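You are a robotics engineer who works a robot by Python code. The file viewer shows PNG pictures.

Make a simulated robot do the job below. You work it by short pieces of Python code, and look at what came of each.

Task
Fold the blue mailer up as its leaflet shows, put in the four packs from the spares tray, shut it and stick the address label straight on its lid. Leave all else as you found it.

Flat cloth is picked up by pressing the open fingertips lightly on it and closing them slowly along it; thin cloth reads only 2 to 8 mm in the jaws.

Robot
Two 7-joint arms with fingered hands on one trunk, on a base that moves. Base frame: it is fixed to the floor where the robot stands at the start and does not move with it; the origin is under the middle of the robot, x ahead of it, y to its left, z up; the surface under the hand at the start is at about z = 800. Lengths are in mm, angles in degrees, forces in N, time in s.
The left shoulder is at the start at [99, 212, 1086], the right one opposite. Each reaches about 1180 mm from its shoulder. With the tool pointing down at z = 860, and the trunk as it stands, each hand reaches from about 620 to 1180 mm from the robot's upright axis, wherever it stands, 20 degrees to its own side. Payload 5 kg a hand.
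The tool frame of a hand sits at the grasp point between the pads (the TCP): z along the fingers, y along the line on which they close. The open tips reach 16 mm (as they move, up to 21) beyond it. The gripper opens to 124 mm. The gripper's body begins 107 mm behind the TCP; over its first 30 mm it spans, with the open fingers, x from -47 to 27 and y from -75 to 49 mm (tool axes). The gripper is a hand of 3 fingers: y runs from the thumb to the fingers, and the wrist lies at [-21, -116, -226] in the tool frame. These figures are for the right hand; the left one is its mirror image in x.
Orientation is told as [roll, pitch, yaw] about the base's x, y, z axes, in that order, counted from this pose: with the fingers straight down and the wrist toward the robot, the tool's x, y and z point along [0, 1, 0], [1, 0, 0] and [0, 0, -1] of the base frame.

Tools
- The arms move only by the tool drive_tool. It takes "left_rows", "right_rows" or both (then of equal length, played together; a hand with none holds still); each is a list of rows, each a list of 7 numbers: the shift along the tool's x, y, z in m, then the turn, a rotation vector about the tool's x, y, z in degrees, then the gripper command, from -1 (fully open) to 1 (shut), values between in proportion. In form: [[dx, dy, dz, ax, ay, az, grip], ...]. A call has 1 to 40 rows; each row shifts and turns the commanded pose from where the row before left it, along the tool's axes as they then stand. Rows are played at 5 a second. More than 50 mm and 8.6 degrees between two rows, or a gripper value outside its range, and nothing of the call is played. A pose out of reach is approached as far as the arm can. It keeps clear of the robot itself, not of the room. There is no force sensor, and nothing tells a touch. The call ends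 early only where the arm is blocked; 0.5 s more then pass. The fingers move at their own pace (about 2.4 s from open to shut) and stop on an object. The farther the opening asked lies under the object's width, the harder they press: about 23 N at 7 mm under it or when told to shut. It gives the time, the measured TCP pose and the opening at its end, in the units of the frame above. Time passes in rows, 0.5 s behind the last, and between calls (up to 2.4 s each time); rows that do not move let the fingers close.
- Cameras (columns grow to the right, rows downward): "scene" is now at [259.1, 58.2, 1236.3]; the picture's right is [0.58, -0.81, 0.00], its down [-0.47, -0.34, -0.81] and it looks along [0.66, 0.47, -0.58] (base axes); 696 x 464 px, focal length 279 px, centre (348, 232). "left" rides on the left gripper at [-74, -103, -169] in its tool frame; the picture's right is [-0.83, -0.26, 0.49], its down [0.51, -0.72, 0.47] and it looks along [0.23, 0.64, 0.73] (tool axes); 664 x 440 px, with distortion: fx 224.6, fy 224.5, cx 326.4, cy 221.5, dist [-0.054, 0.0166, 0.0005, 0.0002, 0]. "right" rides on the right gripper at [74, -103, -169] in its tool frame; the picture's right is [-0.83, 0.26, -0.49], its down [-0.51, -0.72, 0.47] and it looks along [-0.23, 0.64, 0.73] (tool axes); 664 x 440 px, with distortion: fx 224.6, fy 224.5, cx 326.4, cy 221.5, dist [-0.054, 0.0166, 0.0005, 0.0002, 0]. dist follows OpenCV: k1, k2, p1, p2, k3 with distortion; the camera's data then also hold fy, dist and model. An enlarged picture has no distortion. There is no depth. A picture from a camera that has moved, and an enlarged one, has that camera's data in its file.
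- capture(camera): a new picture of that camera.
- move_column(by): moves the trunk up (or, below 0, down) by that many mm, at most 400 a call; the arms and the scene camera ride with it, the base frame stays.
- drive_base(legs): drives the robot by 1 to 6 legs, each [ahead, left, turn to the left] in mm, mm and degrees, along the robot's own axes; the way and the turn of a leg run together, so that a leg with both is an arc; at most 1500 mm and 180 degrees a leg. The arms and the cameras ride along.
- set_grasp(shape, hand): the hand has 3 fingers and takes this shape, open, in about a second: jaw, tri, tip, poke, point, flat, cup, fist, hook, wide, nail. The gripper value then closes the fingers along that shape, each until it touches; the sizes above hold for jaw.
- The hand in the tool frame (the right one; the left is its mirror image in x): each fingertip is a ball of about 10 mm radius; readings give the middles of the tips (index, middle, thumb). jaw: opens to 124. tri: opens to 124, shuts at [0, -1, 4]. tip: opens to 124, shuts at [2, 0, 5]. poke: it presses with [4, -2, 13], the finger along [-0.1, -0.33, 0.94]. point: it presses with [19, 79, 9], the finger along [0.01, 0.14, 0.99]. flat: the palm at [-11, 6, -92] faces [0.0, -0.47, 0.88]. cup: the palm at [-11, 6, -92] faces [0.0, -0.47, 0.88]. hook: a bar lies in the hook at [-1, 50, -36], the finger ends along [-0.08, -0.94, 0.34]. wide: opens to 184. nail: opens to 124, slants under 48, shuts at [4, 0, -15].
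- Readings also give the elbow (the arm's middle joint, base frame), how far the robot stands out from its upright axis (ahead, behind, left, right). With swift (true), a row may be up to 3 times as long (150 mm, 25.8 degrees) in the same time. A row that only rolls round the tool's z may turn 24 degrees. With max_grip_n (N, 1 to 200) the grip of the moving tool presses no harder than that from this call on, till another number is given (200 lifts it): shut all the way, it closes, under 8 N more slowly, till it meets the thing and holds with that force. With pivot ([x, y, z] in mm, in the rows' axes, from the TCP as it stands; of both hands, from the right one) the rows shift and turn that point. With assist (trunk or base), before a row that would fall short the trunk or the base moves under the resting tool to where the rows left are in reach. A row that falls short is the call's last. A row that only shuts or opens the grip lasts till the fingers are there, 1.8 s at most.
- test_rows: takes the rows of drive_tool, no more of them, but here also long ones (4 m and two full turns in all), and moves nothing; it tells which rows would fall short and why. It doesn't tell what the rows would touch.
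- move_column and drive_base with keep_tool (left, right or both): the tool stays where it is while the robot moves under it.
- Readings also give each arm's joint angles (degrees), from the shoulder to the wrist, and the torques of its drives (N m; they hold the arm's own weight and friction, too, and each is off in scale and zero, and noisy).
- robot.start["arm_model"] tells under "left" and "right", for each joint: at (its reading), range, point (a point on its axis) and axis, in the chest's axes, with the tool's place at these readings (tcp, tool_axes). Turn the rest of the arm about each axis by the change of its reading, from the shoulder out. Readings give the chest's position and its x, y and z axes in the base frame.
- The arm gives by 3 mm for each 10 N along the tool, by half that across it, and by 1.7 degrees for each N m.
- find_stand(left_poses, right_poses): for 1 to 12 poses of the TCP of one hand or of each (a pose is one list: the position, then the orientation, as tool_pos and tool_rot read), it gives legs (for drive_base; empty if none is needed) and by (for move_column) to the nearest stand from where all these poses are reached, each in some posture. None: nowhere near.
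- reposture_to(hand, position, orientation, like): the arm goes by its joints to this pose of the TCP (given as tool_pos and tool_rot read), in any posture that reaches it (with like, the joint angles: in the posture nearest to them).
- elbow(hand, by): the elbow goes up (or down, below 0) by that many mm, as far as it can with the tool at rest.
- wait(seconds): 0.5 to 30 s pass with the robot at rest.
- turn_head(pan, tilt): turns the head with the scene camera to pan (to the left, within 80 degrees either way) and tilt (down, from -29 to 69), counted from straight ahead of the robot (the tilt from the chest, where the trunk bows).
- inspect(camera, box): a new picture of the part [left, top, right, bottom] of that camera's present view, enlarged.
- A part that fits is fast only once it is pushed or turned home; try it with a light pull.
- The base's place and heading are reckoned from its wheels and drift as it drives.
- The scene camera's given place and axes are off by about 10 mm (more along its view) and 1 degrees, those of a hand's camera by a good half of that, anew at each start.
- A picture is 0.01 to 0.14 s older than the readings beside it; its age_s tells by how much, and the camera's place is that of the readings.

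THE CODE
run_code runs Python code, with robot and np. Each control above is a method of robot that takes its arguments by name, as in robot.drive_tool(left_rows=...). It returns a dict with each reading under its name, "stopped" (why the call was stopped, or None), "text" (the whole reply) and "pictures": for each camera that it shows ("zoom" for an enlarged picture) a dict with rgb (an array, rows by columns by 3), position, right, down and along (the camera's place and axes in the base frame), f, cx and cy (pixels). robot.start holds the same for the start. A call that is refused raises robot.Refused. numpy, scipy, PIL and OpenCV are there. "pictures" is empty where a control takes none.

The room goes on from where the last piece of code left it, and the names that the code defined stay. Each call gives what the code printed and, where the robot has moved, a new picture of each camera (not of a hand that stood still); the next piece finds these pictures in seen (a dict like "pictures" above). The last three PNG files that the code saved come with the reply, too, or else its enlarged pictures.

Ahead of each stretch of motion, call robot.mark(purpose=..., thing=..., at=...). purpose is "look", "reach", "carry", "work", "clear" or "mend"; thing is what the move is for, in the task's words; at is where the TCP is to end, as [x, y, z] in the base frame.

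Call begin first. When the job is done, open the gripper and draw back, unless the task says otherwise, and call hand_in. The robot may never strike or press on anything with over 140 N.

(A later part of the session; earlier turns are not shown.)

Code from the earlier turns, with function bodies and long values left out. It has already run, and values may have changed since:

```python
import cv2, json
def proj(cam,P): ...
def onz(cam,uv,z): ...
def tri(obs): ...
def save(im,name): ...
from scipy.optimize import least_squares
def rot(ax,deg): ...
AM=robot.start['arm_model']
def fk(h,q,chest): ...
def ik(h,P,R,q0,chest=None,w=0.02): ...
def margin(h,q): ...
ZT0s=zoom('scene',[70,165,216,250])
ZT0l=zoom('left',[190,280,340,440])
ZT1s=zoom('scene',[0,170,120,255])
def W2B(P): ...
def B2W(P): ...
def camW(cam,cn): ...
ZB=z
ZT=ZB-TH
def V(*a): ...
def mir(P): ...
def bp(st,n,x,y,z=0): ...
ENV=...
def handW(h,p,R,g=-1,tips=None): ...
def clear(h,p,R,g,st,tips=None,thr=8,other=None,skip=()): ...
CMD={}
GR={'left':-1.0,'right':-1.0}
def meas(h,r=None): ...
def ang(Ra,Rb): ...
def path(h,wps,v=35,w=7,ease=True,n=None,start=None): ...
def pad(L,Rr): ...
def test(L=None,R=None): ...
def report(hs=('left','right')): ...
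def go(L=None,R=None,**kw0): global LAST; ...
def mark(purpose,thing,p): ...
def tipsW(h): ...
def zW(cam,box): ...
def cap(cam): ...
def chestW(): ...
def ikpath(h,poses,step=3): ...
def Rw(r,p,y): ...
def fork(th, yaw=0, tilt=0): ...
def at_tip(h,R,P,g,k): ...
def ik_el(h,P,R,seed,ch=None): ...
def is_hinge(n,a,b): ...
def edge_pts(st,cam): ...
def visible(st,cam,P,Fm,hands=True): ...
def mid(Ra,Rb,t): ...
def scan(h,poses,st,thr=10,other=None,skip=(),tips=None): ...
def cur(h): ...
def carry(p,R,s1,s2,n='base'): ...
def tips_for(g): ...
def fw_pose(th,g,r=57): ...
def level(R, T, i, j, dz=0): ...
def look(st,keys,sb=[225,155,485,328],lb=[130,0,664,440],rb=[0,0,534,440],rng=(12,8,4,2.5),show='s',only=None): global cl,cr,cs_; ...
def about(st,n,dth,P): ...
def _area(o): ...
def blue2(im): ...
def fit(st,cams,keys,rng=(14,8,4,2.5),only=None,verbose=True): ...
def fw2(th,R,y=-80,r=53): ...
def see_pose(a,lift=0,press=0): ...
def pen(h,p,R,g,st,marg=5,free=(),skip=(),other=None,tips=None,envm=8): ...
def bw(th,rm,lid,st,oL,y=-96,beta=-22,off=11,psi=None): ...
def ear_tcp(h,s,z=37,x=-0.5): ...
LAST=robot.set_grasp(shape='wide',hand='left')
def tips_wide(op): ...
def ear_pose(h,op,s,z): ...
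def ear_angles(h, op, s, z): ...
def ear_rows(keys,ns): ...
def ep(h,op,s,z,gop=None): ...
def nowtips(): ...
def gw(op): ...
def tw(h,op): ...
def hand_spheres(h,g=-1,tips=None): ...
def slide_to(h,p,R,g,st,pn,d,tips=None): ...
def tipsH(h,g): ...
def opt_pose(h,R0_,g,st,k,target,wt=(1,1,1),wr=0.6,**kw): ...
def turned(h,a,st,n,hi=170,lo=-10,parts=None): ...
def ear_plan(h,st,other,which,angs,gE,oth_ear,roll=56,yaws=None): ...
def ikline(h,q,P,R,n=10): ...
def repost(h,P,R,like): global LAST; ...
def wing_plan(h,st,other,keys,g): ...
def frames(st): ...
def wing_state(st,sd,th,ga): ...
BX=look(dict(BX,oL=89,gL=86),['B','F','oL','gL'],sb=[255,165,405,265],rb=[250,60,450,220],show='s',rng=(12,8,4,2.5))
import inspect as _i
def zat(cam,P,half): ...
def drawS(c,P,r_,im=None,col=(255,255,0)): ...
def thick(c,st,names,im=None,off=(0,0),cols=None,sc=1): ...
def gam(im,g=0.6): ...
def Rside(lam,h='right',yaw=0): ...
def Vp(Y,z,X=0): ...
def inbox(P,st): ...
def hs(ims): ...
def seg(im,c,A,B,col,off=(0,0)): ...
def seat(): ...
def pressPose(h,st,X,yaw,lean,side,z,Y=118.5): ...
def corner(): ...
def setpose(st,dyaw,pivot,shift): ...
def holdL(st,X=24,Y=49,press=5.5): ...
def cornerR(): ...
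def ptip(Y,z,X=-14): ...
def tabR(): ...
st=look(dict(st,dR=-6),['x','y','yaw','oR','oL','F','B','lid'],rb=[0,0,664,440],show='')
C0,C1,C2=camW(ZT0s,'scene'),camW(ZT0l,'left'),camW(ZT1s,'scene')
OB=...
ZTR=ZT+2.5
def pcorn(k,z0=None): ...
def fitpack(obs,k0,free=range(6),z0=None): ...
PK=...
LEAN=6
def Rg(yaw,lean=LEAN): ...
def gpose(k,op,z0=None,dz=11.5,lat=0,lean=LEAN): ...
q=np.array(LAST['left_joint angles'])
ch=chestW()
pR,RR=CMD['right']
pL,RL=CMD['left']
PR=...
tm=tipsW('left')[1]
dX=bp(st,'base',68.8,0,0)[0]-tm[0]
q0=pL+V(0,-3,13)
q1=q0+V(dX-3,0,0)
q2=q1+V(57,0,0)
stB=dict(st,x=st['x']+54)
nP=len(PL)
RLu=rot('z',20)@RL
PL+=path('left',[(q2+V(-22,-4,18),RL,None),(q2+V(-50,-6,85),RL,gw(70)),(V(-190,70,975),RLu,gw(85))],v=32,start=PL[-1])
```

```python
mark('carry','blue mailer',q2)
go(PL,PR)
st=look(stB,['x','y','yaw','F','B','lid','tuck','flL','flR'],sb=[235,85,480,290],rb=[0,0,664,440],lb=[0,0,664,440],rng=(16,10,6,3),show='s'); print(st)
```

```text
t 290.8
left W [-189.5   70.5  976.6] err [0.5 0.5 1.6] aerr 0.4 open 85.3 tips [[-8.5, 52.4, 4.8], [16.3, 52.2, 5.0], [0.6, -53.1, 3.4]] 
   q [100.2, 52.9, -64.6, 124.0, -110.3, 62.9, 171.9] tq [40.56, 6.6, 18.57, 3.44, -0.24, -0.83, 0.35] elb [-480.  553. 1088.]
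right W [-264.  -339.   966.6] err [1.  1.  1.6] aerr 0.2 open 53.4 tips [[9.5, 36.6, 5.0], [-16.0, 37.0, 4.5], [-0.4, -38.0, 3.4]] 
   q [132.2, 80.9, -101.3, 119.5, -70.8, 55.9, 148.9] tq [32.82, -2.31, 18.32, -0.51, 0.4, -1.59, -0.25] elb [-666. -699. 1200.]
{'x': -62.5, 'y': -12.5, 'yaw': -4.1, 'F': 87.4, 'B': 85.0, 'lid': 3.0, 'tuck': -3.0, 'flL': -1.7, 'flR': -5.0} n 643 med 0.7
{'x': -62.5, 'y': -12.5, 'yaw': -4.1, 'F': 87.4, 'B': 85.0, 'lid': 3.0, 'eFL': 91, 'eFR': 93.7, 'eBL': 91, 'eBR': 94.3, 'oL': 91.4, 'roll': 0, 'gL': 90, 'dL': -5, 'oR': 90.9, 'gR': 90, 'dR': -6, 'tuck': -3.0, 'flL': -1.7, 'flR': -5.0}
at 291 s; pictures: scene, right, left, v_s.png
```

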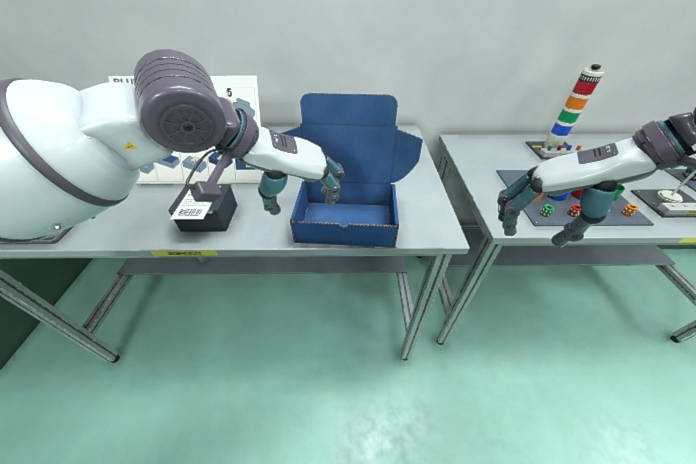

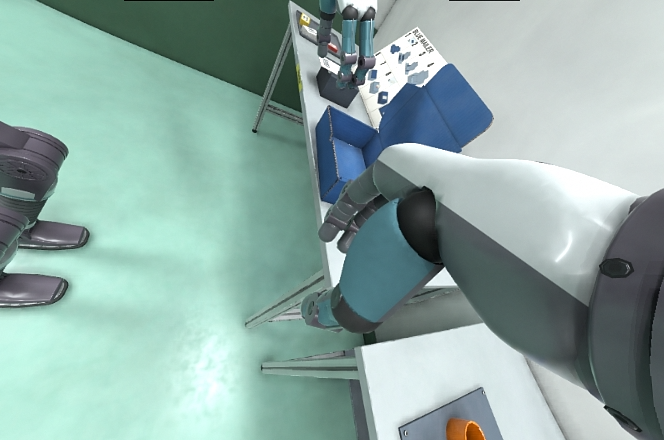

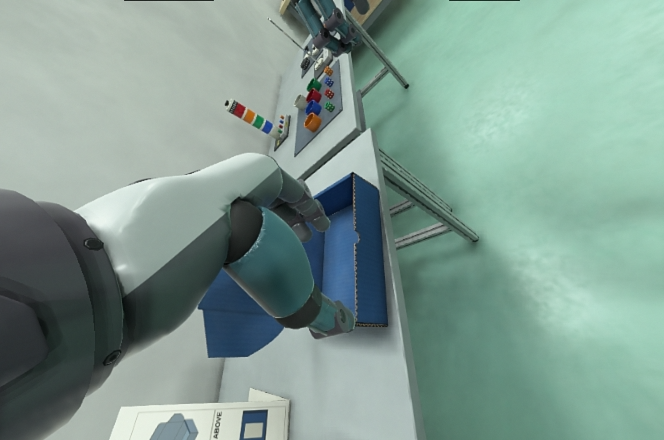

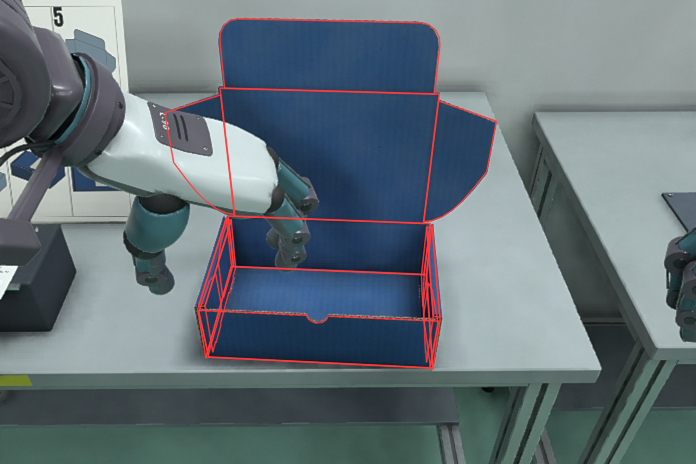

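```python
BX.update(st)
def sync(r):
    global LAST
    LAST=r
    for h in ('left','right'): CMD[h]=meas(h)
mark('reach','packs in the spares tray',V(-80,753,960))
r=robot.drive_base(legs=[[63,180,-3]]); sync(r); print(r['stopped'],r['t'],r['robot x, y, heading'],B2W(list(r['robot x, y, heading'][:2])+[0])); report()
ch=chestW(); q=np.array(LAST['left_joint angles'])
a=gpose(PK['white'],PK['white'][3]+9); pu=a[0]+V(-8,-5,95)
for like in ([70,35,-35,90,60,-70,30],[60,30,-20,90,30,-70,0],[80,45,-50,90,70,-80,30]):
    q2,e=ik('left',pu,a[1],np.array(like,float),ch); print(q2.round(),round(e,1),margin('left',q2),fk('left',q2,ch)[2][3].round())
```

```text
None 293.6 [-94.1, 136.1, 10.9] [-794.45  156.95    0.  ]
left W [-120.9  219.9  975.7] err [0. 0. 0.] aerr 0.0 open 85.3 tips [[-8.5, 52.4, 4.8], [16.3, 52.2, 5.0], [0.6, -53.1, 3.4]] 
   q [100.2, 52.9, -64.6, 124.0, -110.3, 62.9, 171.9] tq [40.67, 6.35, 19.07, 3.35, -0.11, -0.84, 0.31] elb [-392.  717. 1089.]
right W [-213.1 -186.3  967.4] err [0. 0. 0.] aerr 0.0 open 53.4 tips [[9.5, 36.6, 5.0], [-16.0, 37.0, 4.5], [-0.4, -38.0, 3.4]] 
   q [132.2, 80.9, -101.3, 119.5, -70.8, 55.9, 148.9] tq [33.38, -2.76, 17.94, -1.11, 0.57, -1.36, -0.26] elb [-630. -528. 1198.]
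[ 55.  78. -21. 106.  49. -76.  49.] 0.0 37.77684528657247 [-609.  828. 1096.]
[ 50.  45.  13. 106.  25. -99.  20.] 0.0 16.49104544805327 [-547.  702.  881.]
[ 77.  83. -47. 106.  52. -71.  53.] 0.0 37.77488616794108 [-610.  835. 1145.]
at 294 s; pictures: scene, right, left
```

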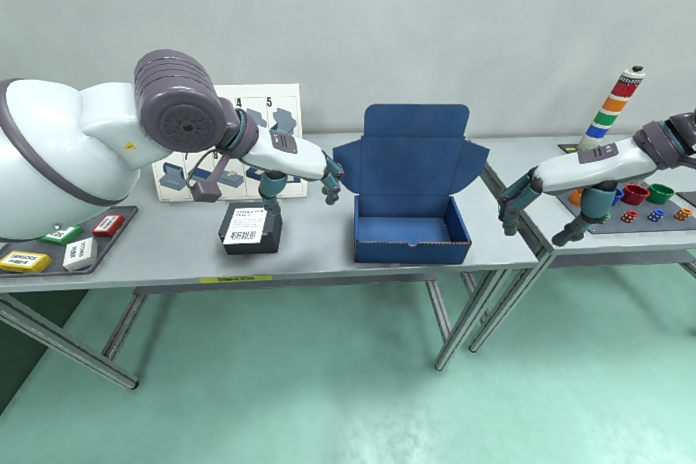

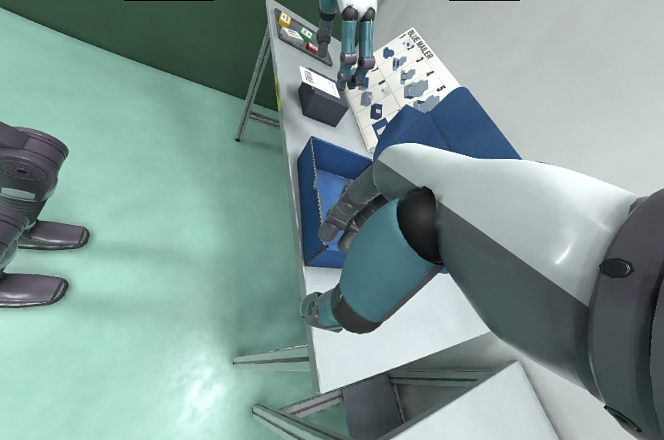

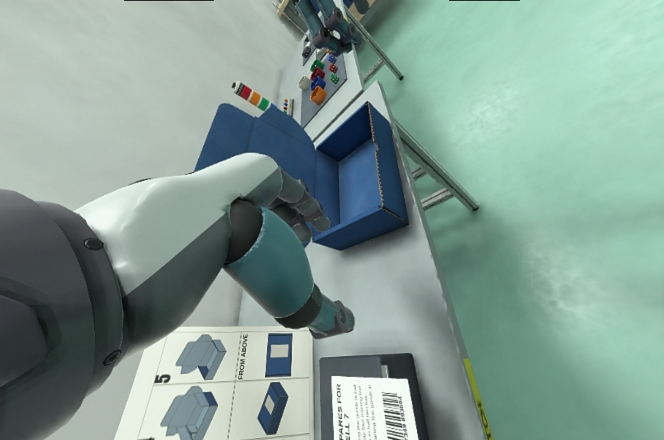

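```python
stq=look(BX,['x','y','yaw','F','B','lid','tuck','flL','flR'],sb=[300,90,530,280],rb=[100,0,664,374],lb=[100,30,560,335],rng=(12,6,3),show='s'); print(stq)
ZLab=zW('left',[300,340,450,440]); ZLeaf=zW('left',[225,315,335,440]); ZT2=zW('scene',[0,190,150,290]); ZLabS=zW('scene',[195,185,315,265]); ZLabR=zW('right',[280,50,370,130])
im=ZT2['rgb'].copy()
def drawpack(im,c,k,z0=None,col=(255,0,255)):
    t,b=pcorn(k,z0)
    for i in range(4): seg(im,c,t[i],t[(i+1)%4],col); seg(im,c,t[i],b[i],col)
for k in PK.values(): drawpack(im,ZT2,k)
save(hs([ZT2['rgb'],im]),'a.png'); save(hs([ZLab['rgb'],np.rot90(ZLeaf['rgb'],-1).copy()]),'b.png')
q2,e=ik('left',pu,a[1],np.array([55,55,-5,105,35,-90,30.]),ch); print(q2.round(),e,fk('left',q2,ch)[2][3].round())
for t in np.linspace(0,1,11):
    p_,R_,J=fk('left',q*(1-t)+q2*t,ch); print(round(t,1),p_.round(),R_[:,2].round(2),clear('left',p_,R_,gw(85),stq,thr=60))
```

```text
{'x': -61.3, 'y': -7.8, 'yaw': -3.7, 'F': 86.9, 'B': 85.5, 'lid': 2.5, 'tuck': -1.8, 'flL': -1.1, 'flR': 0.9} n 764 med 0.7
{'x': -61.3, 'y': -7.8, 'yaw': -3.7, 'F': 86.9, 'B': 85.5, 'lid': 2.5, 'eFL': 91, 'eFR': 93.7, 'eBL': 91, 'eBR': 94.3, 'oL': 91.4, 'roll': 0, 'gL': 90, 'dL': -5, 'oR': 90.9, 'gR': 90, 'dR': -6, 'tuck': -1.8, 'flL': -1.1, 'flR': 0.9}
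[ 47.  58.   4. 106.  36. -91.  33.] 0.0022895128499973586 [-583.  768.  953.]
Traceback (most recent call last):
  File "code164", line 12, in <module>
    p_,R_,J=fk('left',q*(1-t)+q2*t,ch); print(round(t,1),p_.round(),R_[:,2].round(2),clear('left',p_,R_,gw(85),stq,thr=60))
    ^^^^^^^
ValueError: too many values to unpack (expected 3)
at 294 s; pictures: v_s.png, a.png, b.png
```

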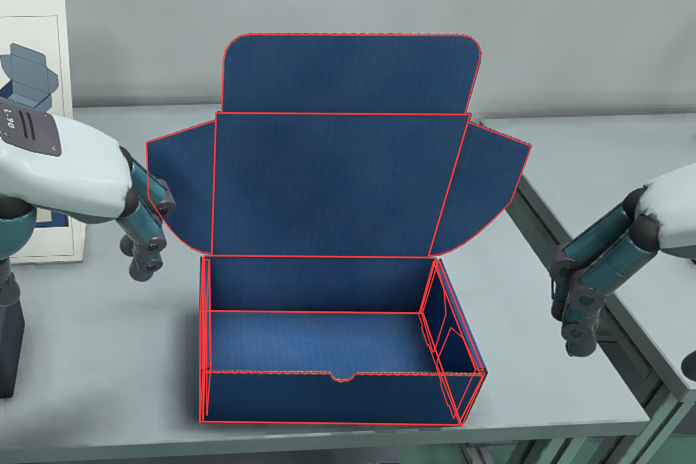

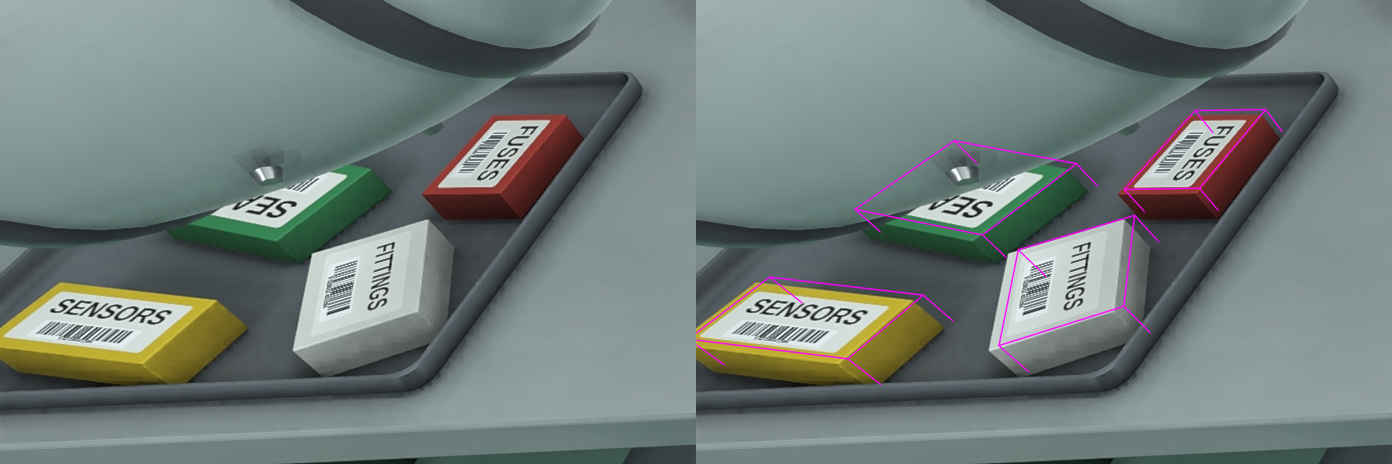

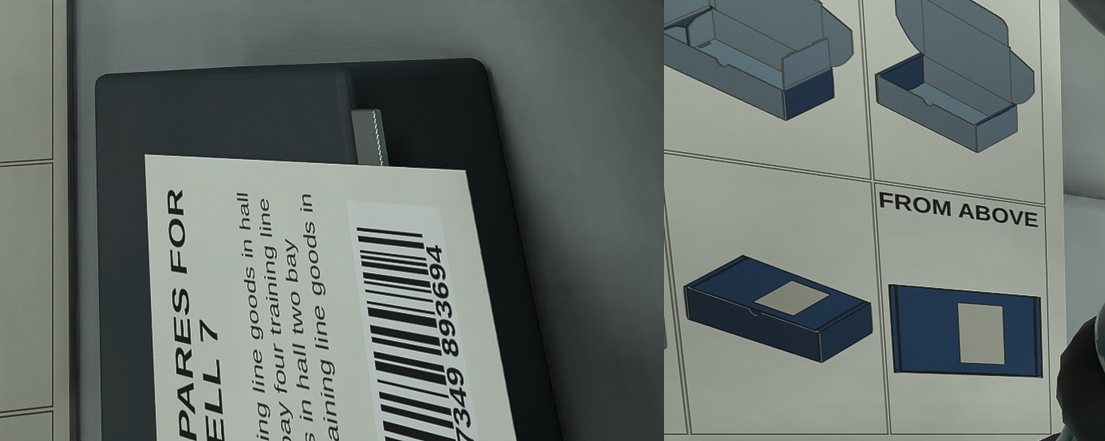

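```python
BX.update(stq); st=dict(BX)
OB2={'yellow':[(ZT2,[(59,282),(218,301),(144,364)],[(247,327)])],'white':[(ZT2,[(312,253),(429,220),(419,311),(293,351)],[(454,248),(321,378)])],'red':[(ZT2,[(493,116),(565,115),(499,194),(422,194)],[(584,138),(444,219)])],'green':[(ZT2,[(372,168),(279,240)],[(391,192)])]}
for n in PK:
    k,e=fitpack(OB2[n],PK[n],free=[0,1,2]); print(n,k.round(1),round(e,2)); PK[n]=k
for u in [(410,372),(631,75),(400,376)]: print(onz(ZT2,u,ZT+16).round())
a=gpose(PK['white'],PK['white'][3]+9); pu=a[0]+V(-8,-5,100)
q2,e=ik('left',pu,a[1],np.array([55,55,-5,105,35,-90,30.]),ch); print(q2.round(),e)
for t in np.linspace(0,1,11):
    o=fk('left',q*(1-t)+q2*t,ch); p_,R_=o[0],o[1]; print(round(t,1),p_.round(),R_[:,2].round(2),clear('left',p_,R_,gw(85),stq,thr=60))
```

```text
yellow [-104.3  867.9   80.5   87.    40.    20. ] 0.9
green [-12.4 856.5  76.2  83.5  55.3  17.3] 0.64
red [ 13.3 747.5  -1.3  64.5  40.   17. ] 0.76
white [-83.8 756.4  26.7  71.4  50.   20.3] 0.62
[-137.  707.  818.]
[ 84. 711. 818.]
[-139.  710.  818.]
[ 47.  58.   4. 106.  36. -92.  33.] 0.0024375102216847478
0.0 [-121.  221.  976.] [ 0.33  0.06 -0.94] []
0.1 [-127.  171. 1024.] [ 0.35 -0.29 -0.89] []
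0.2 [-112.  153. 1097.] [ 0.4  -0.58 -0.71] []
0.3 [ -75.  176. 1177.] [ 0.53 -0.72 -0.45] []
0.4 [ -21.  245. 1240.] [ 0.7  -0.68 -0.22] []
0.5 [  36.  350. 1265.] [ 0.87 -0.47 -0.12] []
0.6 [  78.  472. 1241.] [ 0.96 -0.19 -0.2 ] []
0.7 [  90.  587. 1174.] [ 0.9   0.05 -0.43] ['thbtip-leaf:39.8']
0.8 [  63.  676. 1081.] [ 0.68  0.18 -0.71] ['idxtip-leaf:17.8']
0.9 [ -0. 729. 990.] [ 0.34  0.18 -0.92] []
1.0 [-91. 749. 922.] [-0.05  0.09 -0.99] []
at 294 s; pictures: none, as the robot has not moved
```

```python
pu=a[0]+V(-70,-30,175)
q2,e=ik('left',pu,a[1],np.array([55,60,-10,110,38,-90,33.]),ch); print(q2.round(),e)
mark('reach','white pack',pu)
try:
    repost('left',pu,a[1],q2)
except robot.Refused as ex: print('refused',ex)
```

```text
[  43.   62.   13.  117.   43. -101.   36.] 0.00532971343447306
None 299.0
left W [-153.2  724.5  995.6] err [-0.5  0.1 -1.1] aerr 0.3 open 85.4 tips [[-8.5, 52.4, 4.8], [16.3, 52.2, 5.0], [-0.1, -53.3, 3.9]] 
   q [35.8, 75.0, 11.0, 117.0, 50.6, -90.6, 45.6] tq [24.46, 35.69, 18.65, 3.79, -0.85, 0.72, 0.34] elb [-640.  825. 1070.]
at 299 s; pictures: scene, left
```

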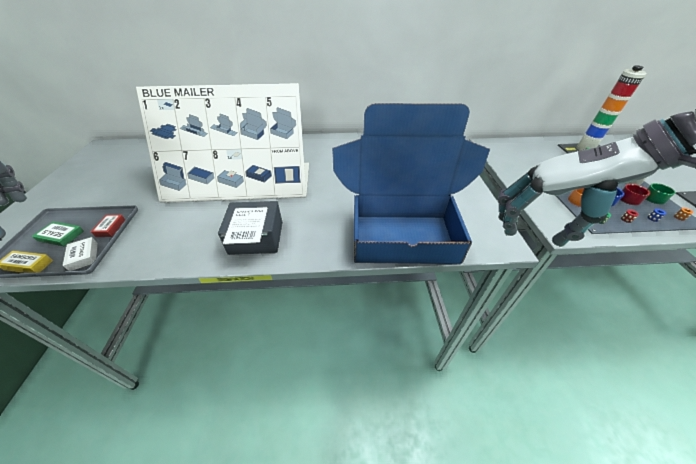

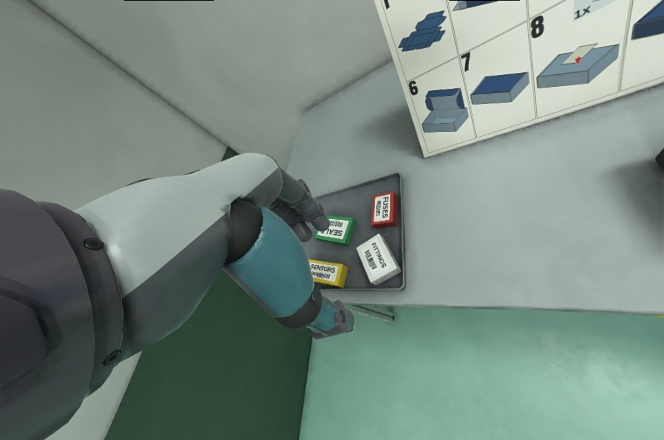

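```python
ZT3=zW('left',[290,165,440,305]); ZT4=zW('scene',[0,195,150,285])
print(ZT3['rgb'].shape,ZT4['rgb'].shape)
im=ZT3['rgb'].copy()
for k in PK.values(): drawpack(im,ZT3,k)
save(cv2.resize(ZT3['rgb'],None,fx=2,fy=2,interpolation=cv2.INTER_CUBIC),'a.png'); save(im,'b.png'); save(cv2.resize(ZT4['rgb'],None,fx=2,fy=2,interpolation=cv2.INTER_CUBIC),'c.png')
```

```text
(441, 664, 3) (464, 696, 3)
at 299 s; pictures: a.png, b.png, c.png
```

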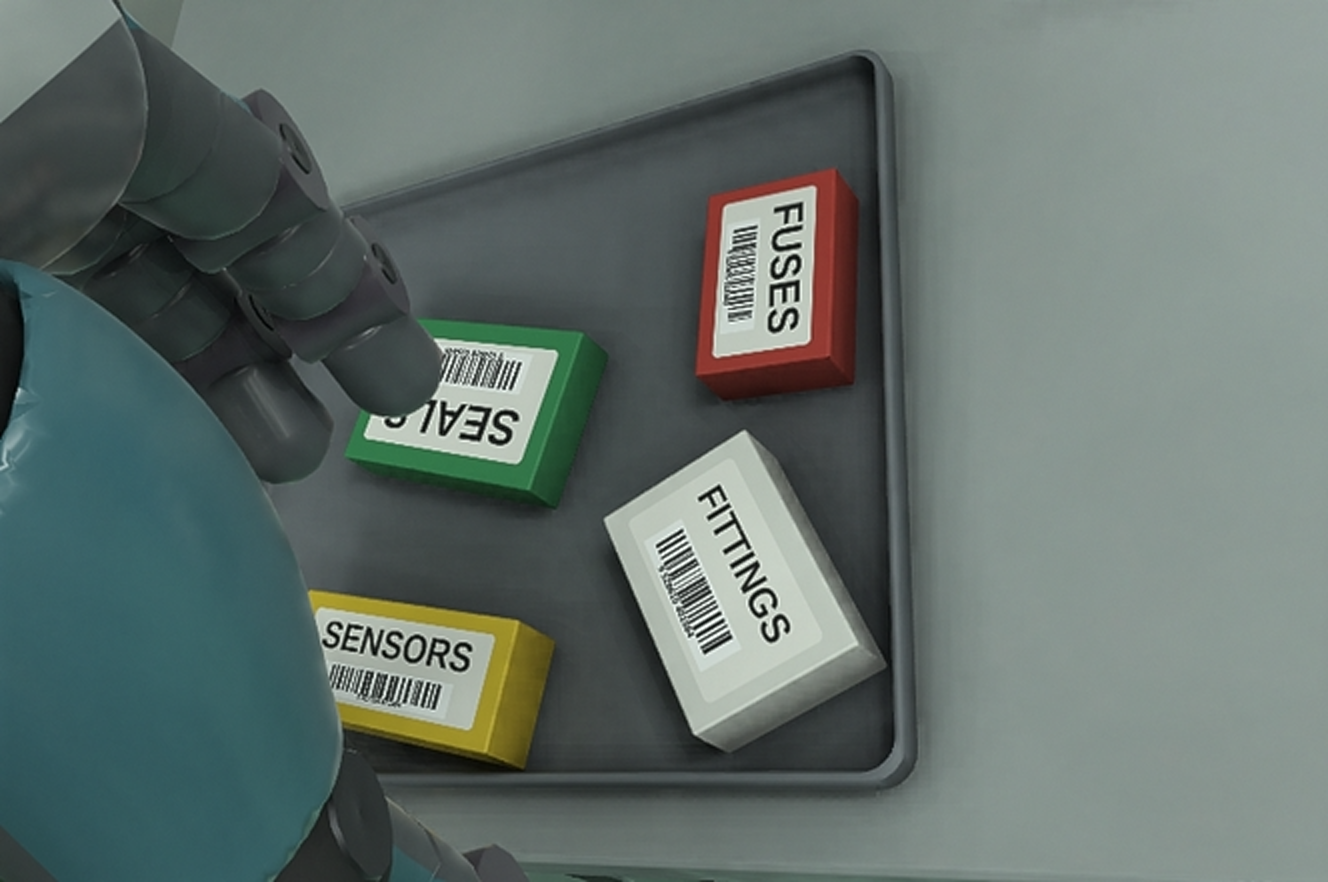

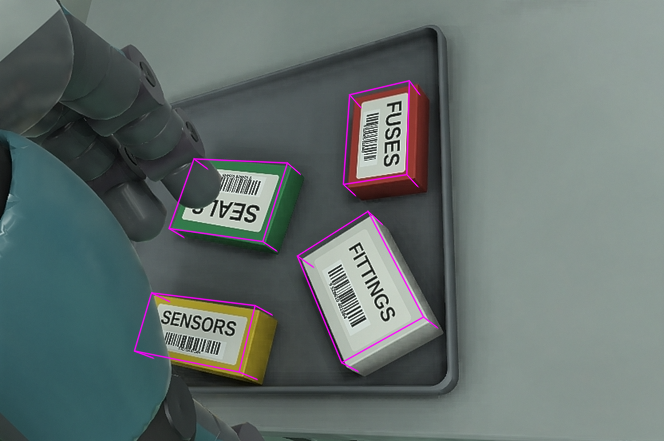

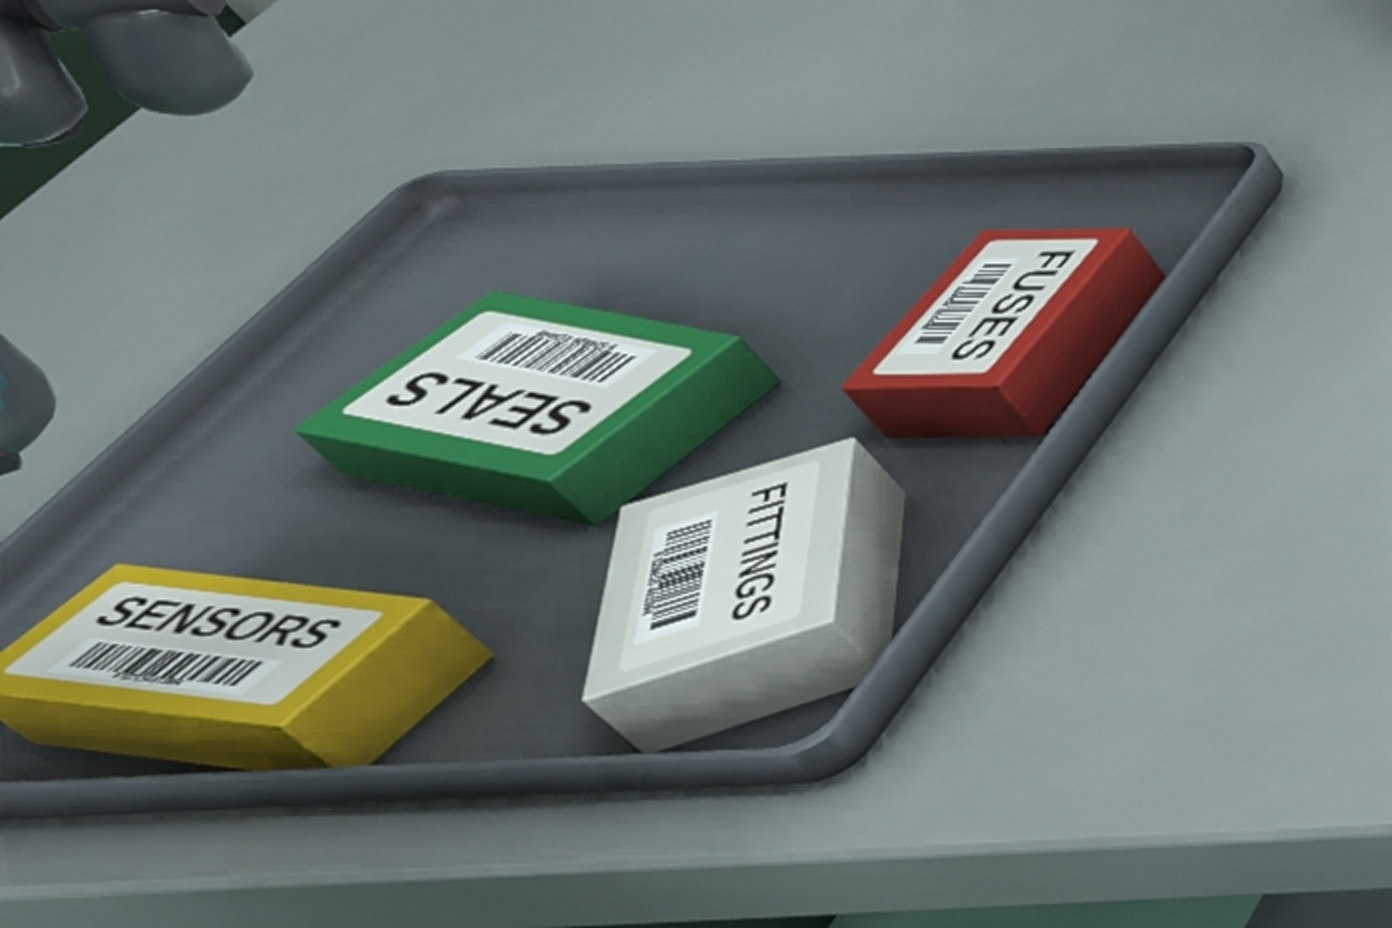

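```python
h2=lambda L:[(u/2,v/2) for u,v in L]
OL={'red':([(708,195),(835,168),(829,357),(696,373)],[(857,205),(854,384),(722,400)]),'white':([(604,518),(745,430),(860,641),(693,735)],[(886,665),(727,753)]),'green':([(583,332),(530,489),(345,456)],[(608,356),(555,508)]),'yellow':([(309,590),(518,620),(487,755)],[(555,642),(525,768)])}
OS={'red':([(982,230),(1128,229),(997,388),(842,388)],[(1166,276),(886,437)]),'white':([(622,508),(854,437),(834,621),(583,700)],[(906,493),(640,752)]),'green':([(494,291),(738,337),(549,480),(294,432)],[(780,381),(595,525)]),'yellow':([(117,564),(430,599),(283,727)],[(493,656)])}
for z0 in (ZT+1,ZT+4):
  for n in PK:
    kl,el=fitpack([(ZT3,h2(OL[n][0]),h2(OL[n][1]))],PK[n],z0=z0); ks,es=fitpack([(ZT4,h2(OS[n][0]),h2(OS[n][1]))],PK[n],z0=z0)
    print(round(z0,1),n,'L',kl.round(1),round(el,2),'S',ks.round(1),round(es,2))
for zz in (ZT+10,ZT+14):
    print('rim inner top',[onz(ZT3,(u/2,v/2),zz).round(1).tolist() for u,v in [(500,771),(850,771),(893,735),(876,80)]])
print('outer bottom',[onz(ZT3,(u/2,v/2),ZT).round(1).tolist() for u,v in [(500,788),(850,792),(917,735),(893,80)]])
print('scene rim',[onz(ZT4,(u/2,v/2),ZT+12).round(1).tolist() for u,v in [(300,770),(750,750),(850,700),(1245,165)]])
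```

```text
803.3 yellow L [-106.5  865.2   79.7   87.9   39.6   21.2] 0.32 S [-103.2  868.9   79.5   88.3   39.    21. ] 0.36
803.3 green L [-12.7 854.9  74.2  83.1  55.2  16.7] 0.27 S [ -9.9 858.6  74.6  82.7  55.6  17. ] 0.21
803.3 red L [  9.1 743.   -2.1  62.7  41.3  20.1] 0.42 S [ 13.4 747.5  -1.3  64.   41.1  18.5] 0.3
803.3 white L [-85.7 754.   26.7  71.7  50.1  20.5] 0.26 S [-82.2 758.   26.7  71.2  50.2  20.3] 0.39
806.3 yellow L [-107.4  862.9   79.7   87.1   39.3   21. ] 0.32 S [-105.8  864.6   79.5   87.8   38.8   20.8] 0.35
806.3 green L [-14.4 852.7  74.2  82.4  54.7  16.6] 0.26 S [-13.  854.5  74.6  82.2  55.3  16.9] 0.21
806.3 red L [  7.3 741.7  -2.1  62.2  40.9  19.9] 0.41 S [ 10.1 743.9  -1.3  63.6  40.8  18.4] 0.3
806.3 white L [-86.8 752.6  26.7  71.1  49.7  20.3] 0.26 S [-85.  754.4  26.7  70.8  49.9  20.2] 0.39
rim inner top [[-136.3, 828.2, 812.3], [-135.9, 722.4, 812.3], [-127.0, 711.3, 812.3], [77.6, 711.9, 812.3]]
rim inner top [[-137.1, 825.5, 816.3], [-136.7, 720.9, 816.3], [-127.9, 709.9, 816.3], [74.3, 710.5, 816.3]]
outer bottom [[-139.3, 834.4, 802.3], [-139.1, 726.2, 802.3], [-124.7, 708.6, 802.3], [83.8, 709.8, 802.3]]
scene rim [[-135.8, 828.6, 814.3], [-134.9, 725.7, 814.3], [-120.5, 711.0, 814.3], [81.6, 715.6, 814.3]]
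at 299 s; pictures: none, as the robot has not moved
```

```python
ZTR=ZT+4
PK={'yellow':np.array([-106.8,863.5,79.6,87.4,39.2,21]),'green':np.array([-14,853.3,74.3,82.3,55,16.7]),'red':np.array([8.3,742.5,-1.7,63,40.9,19]),'white':np.array([-86.2,753.2,26.7,71,49.8,20.2])}
aW=gpose(PK['white'],78,dz=12.2,lat=-6)
print((aW[0]+tipsH('left',aW[2])@aW[1].T).round(1))
PL=path('left',[(aW[0]+V(-6,-3,70),aW[1],aW[2]),(aW[0]+V(0,0,27),aW[1],aW[2])],v=35)
mark('reach','white pack',aW[0])
go(PL,None)
def packview(n,half=75,others=True):
    c=zat('left',V(PK[n][0],PK[n][1],820),half); im=c['rgb'].copy()
    for m,k in PK.items():
        if m==n or others: drawpack(im,c,k)
    T=tipsW('left'); drawS(c,T,np.full(3,9.5),im)
    save(cv2.resize(hs([c['rgb'],im]),None,fx=1.2,fy=1.2,interpolation=cv2.INTER_CUBIC),'a.png'); return c
cW=packview('white'); print(tipsW('left').round(1))
z=zat('scene',V(-86,753,830),55); save(z['rgb'],'b.png')
```

```text
[[ -35.   760.4  818.5]
 [ -46.2  782.7  820.1]
 [-126.5  724.2  820.4]]
t 300.7
left W [-83.3 745.2 851.8] err [-0.8 -0.7  0.9] aerr 0.2 open 78.9 tips [[-8.9, 48.3, 4.5], [15.5, 49.1, 4.8], [0.0, -50.7, 4.5]] 
   q [44.2, 66.5, -7.7, 104.3, 39.3, -78.7, 43.4] tq [28.89, 34.48, 19.54, 7.81, -0.81, 0.97, 0.28] elb [-606.  800. 1003.]
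[[ -36.5  759.5  846.3]
 [ -46.7  781.6  848.6]
 [-128.8  722.7  847.4]]
at 301 s; pictures: scene, left, a.png, b.png
```

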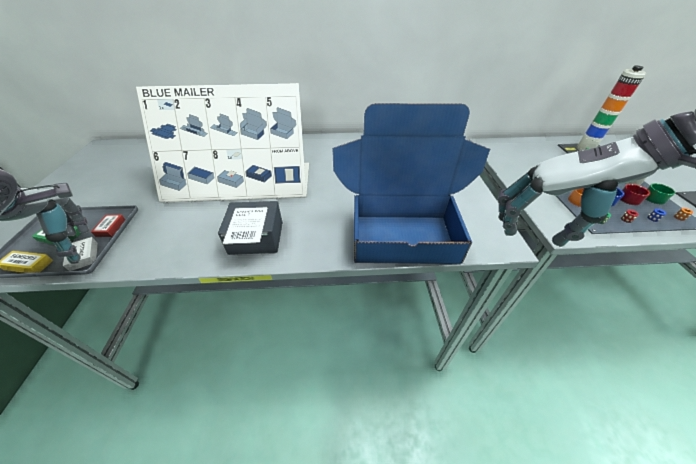

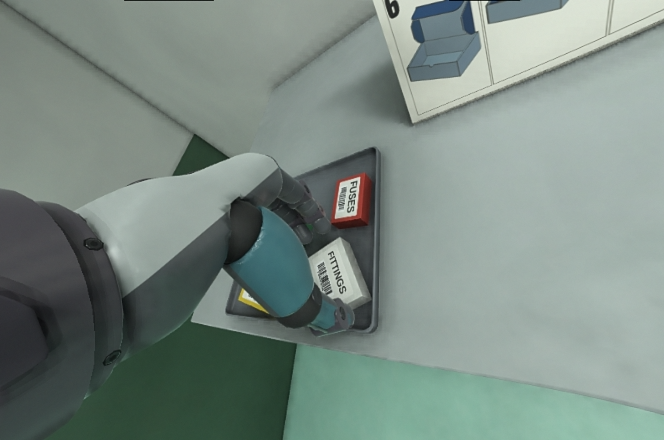

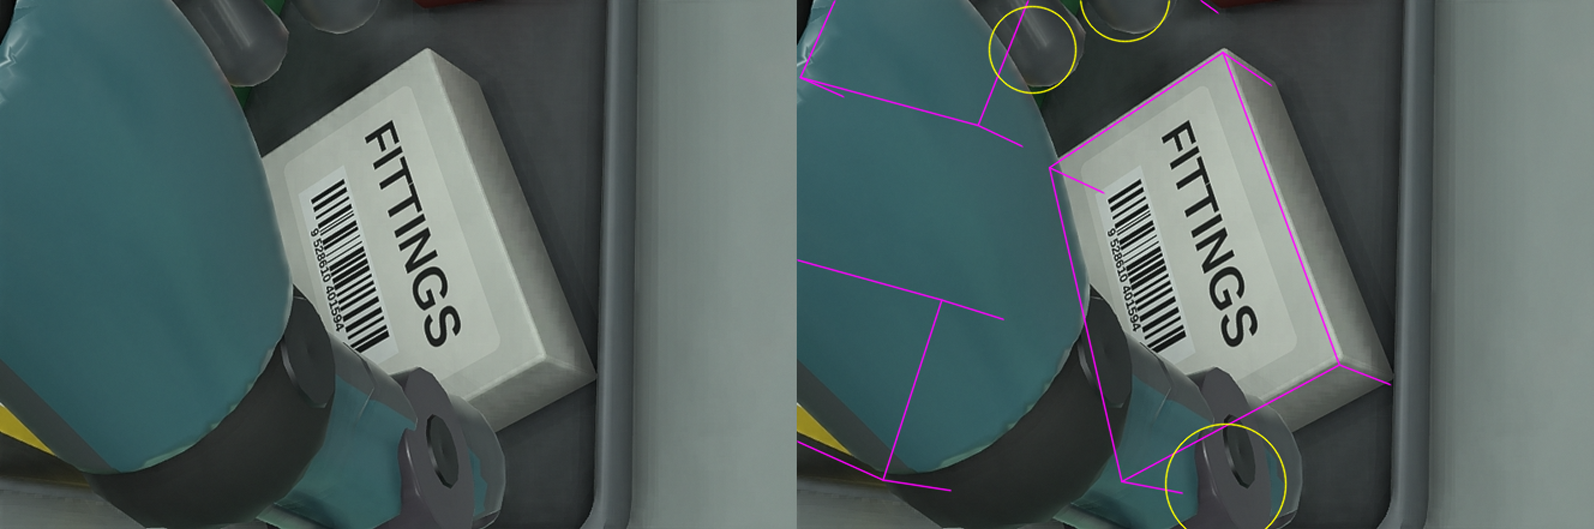

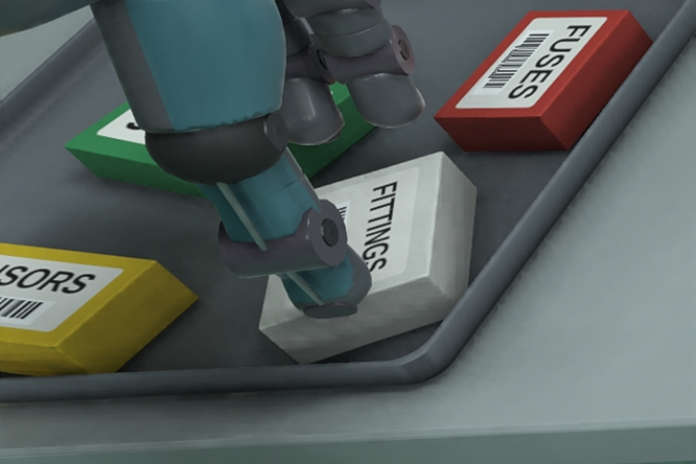

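```python
PK['white'][:2]+=V(0.8,0.2,0)[:2]
aW=gpose(PK['white'],78,dz=12.2,lat=-6); aW=(aW[0]+aW[1][:,1]*1.0+V(0.5,0.5,-0.5),aW[1],aW[2])
def grasp(a,force=15,lift=28,nclose=5):
    PL=path('left',[a],v=12); PL+=[(a[0],a[1],1.0)]*nclose
    go(PL,None,max_grip_n=force)
    print('tips',tipsW('left').round(1))
grasp(aW)
cW=packview('white')
```

```text
t 303.8
left W [-80.5 746.5 823.5] err [-0.1 -0.6  0.1] aerr 0.2 open 65.5 tips [[-9.0, 42.0, 5.9], [16.2, 42.1, 4.9], [0.4, -44.5, 3.8]] 
   q [43.0, 65.2, -8.4, 102.9, 37.4, -76.5, 43.5] tq [29.68, 34.13, 19.93, 7.68, -0.73, 0.89, 0.41] elb [-609.  796.  989.]
tips [[ -39.3  758.   816.7]
 [ -50.4  780.3  820.3]
 [-120.5  727.1  819.8]]
at 304 s; pictures: scene, left, a.png
```

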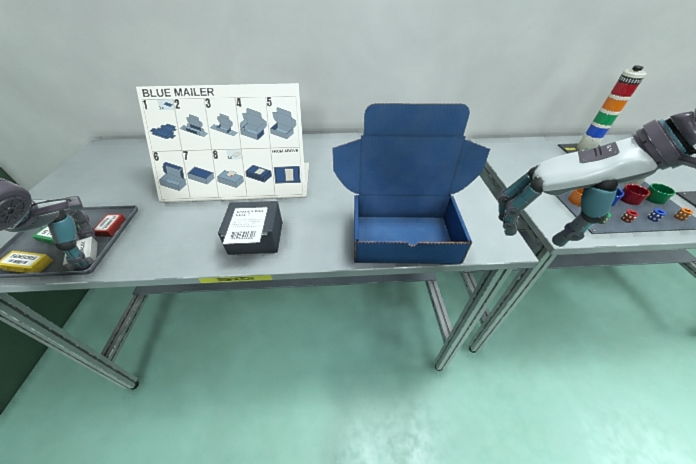

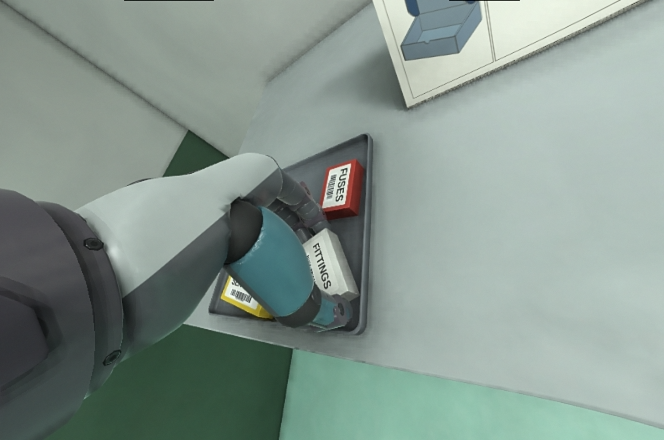

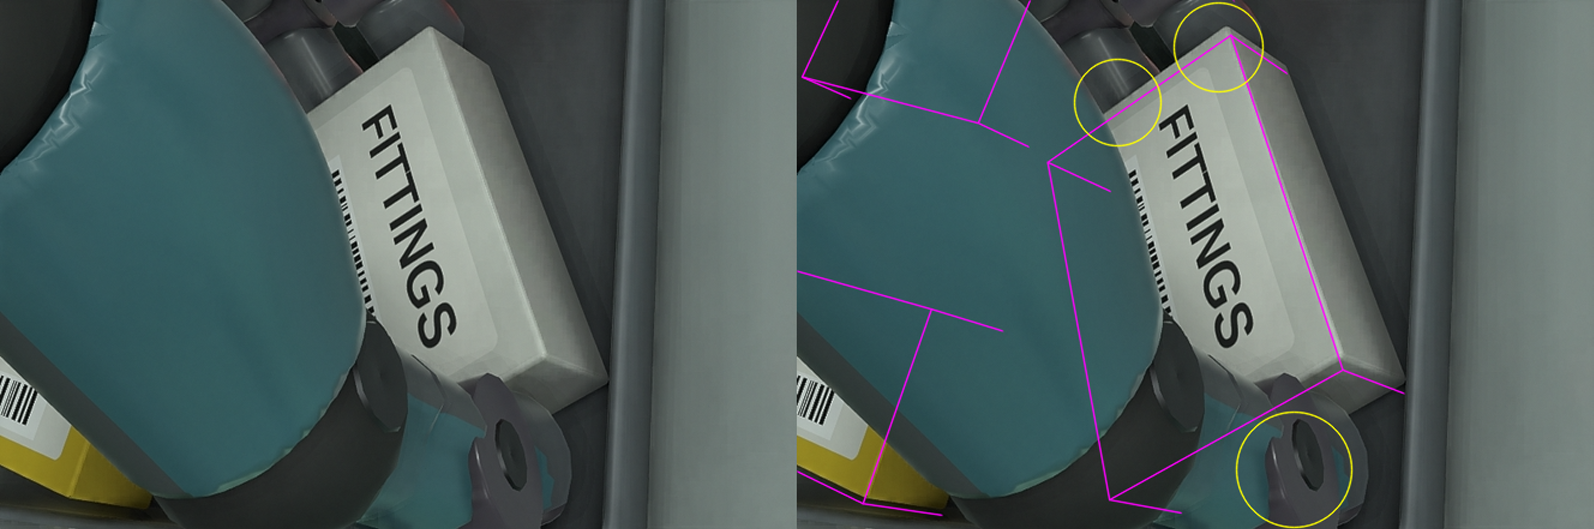

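```python
def placepose(n,X,Y,z0,st,dyaw=0):
    k=PK[n]; p,R=CMD['left']; c=V(k[0],k[1],ZTR); Rz=rot('z',st['yaw']-90+dyaw-k[2])
    t=bp(st,'base',X,Y,0); t[2]=z0
    return t+Rz@(p-c),Rz@R
def carry_path(pp,Rp,Yoff=0):
    p,R=CMD['left']
    return path('left',[(p+V(0,0,45),R,1.0),(p+V(-22,-60,112),mid(R,Rp,0.12),1.0),(V(-125,360,958),mid(R,Rp,0.55),1.0),(V(pp[0]-12,pp[1]+55,945),mid(R,Rp,0.95),1.0),(V(pp[0],pp[1],max(pp[2]+50,893)),Rp,1.0),(pp+V(0,0,14),Rp,1.0),(pp,Rp,1.0)],v=42,w=8)
def chk(PL,st,g,thr=8):
    o=handW('right',*CMD['right'],GR['right'])
    for i,a in enumerate(PL):
        c=clear('left',a[0],a[1],g if a[2]>0.95 else a[2],st,thr=thr,other=o)
        if c: print(i,c)
pp,Rp=placepose('white',-26,-24,ZB,st); print(pp,inbox(pp+np.array(LAST['left_fingertips'])@Rp.T,st).round())
PL=carry_path(pp,Rp); print(len(PL)); chk(PL,st,gw(72)); ikpath('left',PL,5); test(PL,None)
print(np.array([a[0] for a in PL[-10:]]).round().tolist())
```

```text
[-96.82 -31.23 822.29] [[-42. -68.  12.]
 [-17. -68.  15.]
 [-33.  19.  15.]]
25
24 ['idxtip-table:4.6', 'idxtip-base:1.7']
0 [ 44.  66.  -8. 104.  39. -78.  43.] e 0.0 m 37 elb [-608.  796.  998.]
5 [ 49.  70.  -6. 118.  55. -80.  27.] e 0.0 m 26 elb [-601.  808. 1033.]
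10 [ 66.  56. -21. 125.  60. -85.  12.] e 0.0 m 19 elb [-501.  744.  971.]
15 [ 78.  36. -36. 119.  63. -89.  -3.] e 0.0 m 25 elb [-380.  618.  936.]
20 [ 87.  16. -47. 101.  68. -87. -24.] e 0.0 m 28 elb [-299.  455.  942.]
24 [ 81.  13. -52.  93.  65. -79. -34.] e 0.0 m 36 elb [-323.  431.  899.]
every row is in reach
left fingertips at the last pose, as now bent (base frame): [[626.0, 66.0, 817.0], [651.0, 70.0, 819.0], [621.0, 153.0, 818.0]]
[[-122.0, 209.0, 956.0], [-120.0, 169.0, 955.0], [-117.0, 128.0, 953.0], [-114.0, 87.0, 951.0], [-111.0, 47.0, 947.0], [-106.0, 8.0, 939.0], [-99.0, -23.0, 914.0], [-97.0, -31.0, 875.0], [-97.0, -31.0, 841.0], [-97.0, -31.0, 822.0]]
at 304 s; pictures: scene
```

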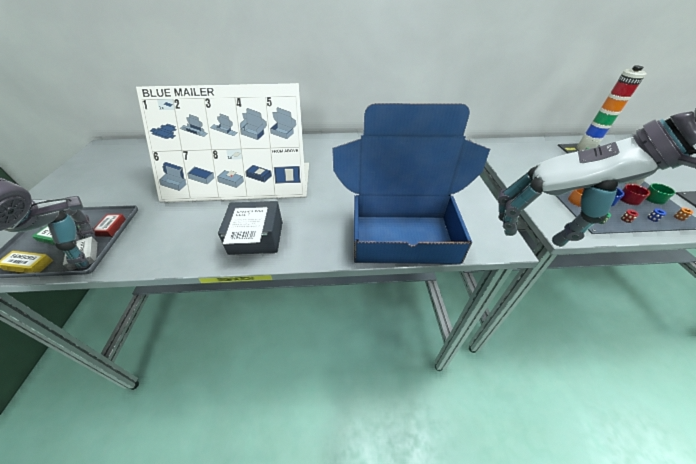

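```python
def carry_path(pp,Rp):
    p,R=CMD['left']
    A=path('left',[(p+V(0,0,45),R,1.0),(p+V(-22,-60,112),mid(R,Rp,0.12),1.0),(V(-125,360,958),mid(R,Rp,0.55),1.0),(V(pp[0]-10,pp[1]+60,945),mid(R,Rp,0.97),1.0),(V(pp[0],pp[1],905),Rp,1.0),(pp+V(0,0,13),Rp,1.0)],v=42,w=8)
    return A+[(pp+V(0,0,5),Rp,1.0),(pp,Rp,1.0)]
PL=carry_path(pp,Rp)
mark('carry','white pack',pp)
go(PL,None)
st=look(st,['x','y','yaw'],sb=[300,90,530,280],rb=[100,0,664,374],rng=(6,3),show='')
save(zat('scene',bp(st,'base',0,0,40),75)['rgb'],'a.png'); print(inbox(tipsW('left'),st).round(1))
```

```text
t 309.6
left W [-96.7 -31.3 821.7] err [ 0.1 -0.1 -0.6] aerr 0.1 open 65.4 tips [[-9.0, 42.0, 5.9], [16.2, 42.1, 4.9], [0.4, -44.5, 3.8]] 
   q [81.5, 13.3, -52.4, 92.8, 64.9, -78.4, -34.0] tq [49.82, -2.42, 15.8, 11.54, 0.7, 1.0, 0.21] elb [-322.  432.  901.]
{'x': -62.0, 'y': -9.7, 'yaw': -3.3} n 465 med 0.78
[[-42.  -65.5  11.2]
 [-17.1 -65.8  14.8]
 [-32.3  20.9  14.2]]
at 310 s; pictures: scene, left, a.png
```

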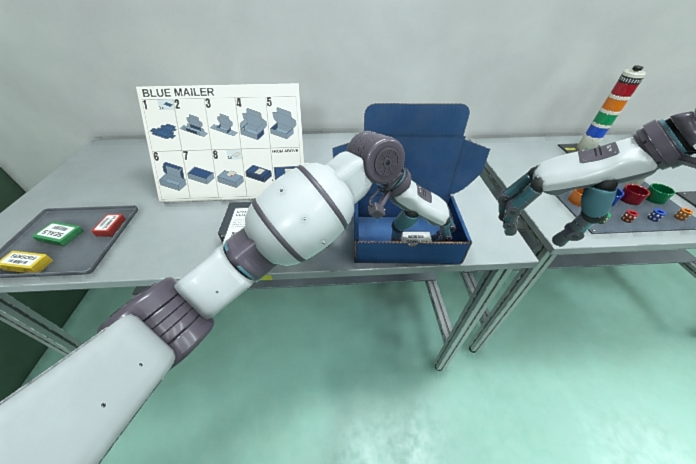

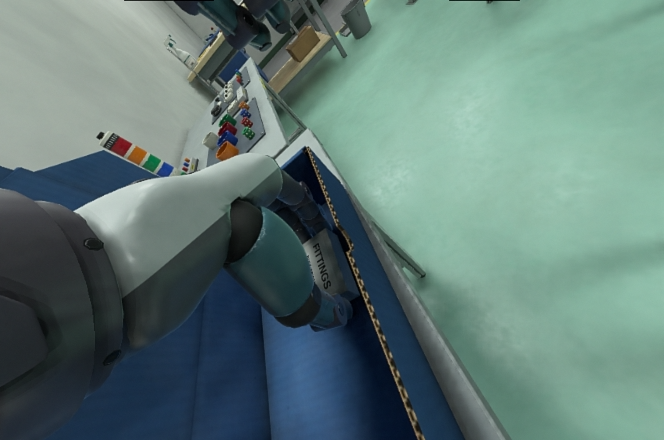

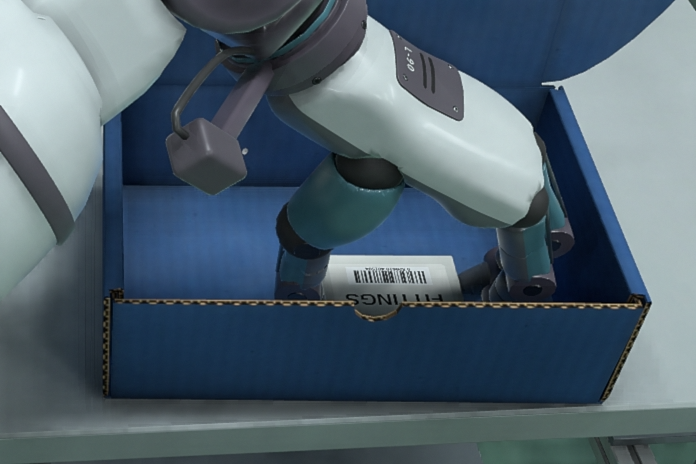

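```python
BX.update(st)
def fetch_path(a,oprel):
    p,R=CMD['left']; g=gw(oprel)
    A=[(p,R,g)]*2
    A+=path('left',[(p+V(0,0,30),R,g),(V(p[0]-4,p[1]+4,905),R,g),(V(p[0]-22,p[1]+70,948),mid(R,a[1],0.06),None),(V(-125,360,958),mid(R,a[1],0.5),a[2]),(a[0]+V(-22,-55,110),mid(R,a[1],0.92),a[2]),(a[0]+V(0,0,48),a[1],a[2]),(a[0]+V(0,0,12),a[1],a[2])],v=44,w=8.3,start=(p,R,g))
    return A+[(a[0]+V(0,0,4),a[1],a[2]),a]
aG=gpose(PK['green'],96,dz=10.6)
PL=fetch_path(aG,80); print(len(PL)); chk(PL,st,gw(72)); ikpath('left',PL,6)
PL+=[(aG[0],aG[1],1.0)]*4
mark('reach','green pack',aG[0])
go(PL,None,max_grip_n=15); print(tipsW('left').round(1))
cW=packview('green')
save(zat('scene',bp(st,'base',0,0,40),75)['rgb'],'b.png')
```

```text
32
0 ['idxtip-table:4.6', 'idxtip-base:1.7']
1 ['idxtip-table:4.6', 'idxtip-base:1.7']
31 ['idxtip-table:4.6']
0 [ 81.  13. -52.  93.  65. -78. -34.] e 0.0 m 36 elb [-323.  432.  900.]
6 [ 85.  21. -45. 109.  65. -88. -15.] e 0.0 m 27 elb [-315.  499.  937.]
12 [ 76.  38. -34. 126.  47. -97.  23.] e 0.0 m 18 elb [-397.  630.  928.]
18 [  65.   54.  -20.  125.   39. -103.   44.] e 0.0 m 12 elb [-500.  737.  960.]
24 [  65.   58.  -15.  100.   28. -103.   56.] e 0.0 m 12 elb [-514.  760.  990.]
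30 [ 69.  52. -19.  75.  17. -98.  67.] e 0.0 m 17 elb [-475.  725.  965.]
31 [ 69.  52. -19.  75.  17. -97.  67.] e 0.0 m 18 elb [-476.  725.  964.]
t 318.9
left W [-14.1 853.9 821.7] err [-2.2  1.2 -0.6] aerr 0.2 open 77.1 tips [[-9.3, 47.8, 5.2], [16.7, 49.3, 4.2], [0.4, -49.8, 3.9]] 
   q [68.6, 52.2, -19.7, 75.1, 17.0, -97.0, 67.6] tq [42.35, 26.64, 15.02, 10.54, -1.13, 0.56, 0.39] elb [-478.  729.  967.]
[[  7.2 897.6 815.7]
 [-17.2 906.  819.4]
 [-28.2 806.2 817.7]]
at 319 s; pictures: scene, left, a.png, b.png
```

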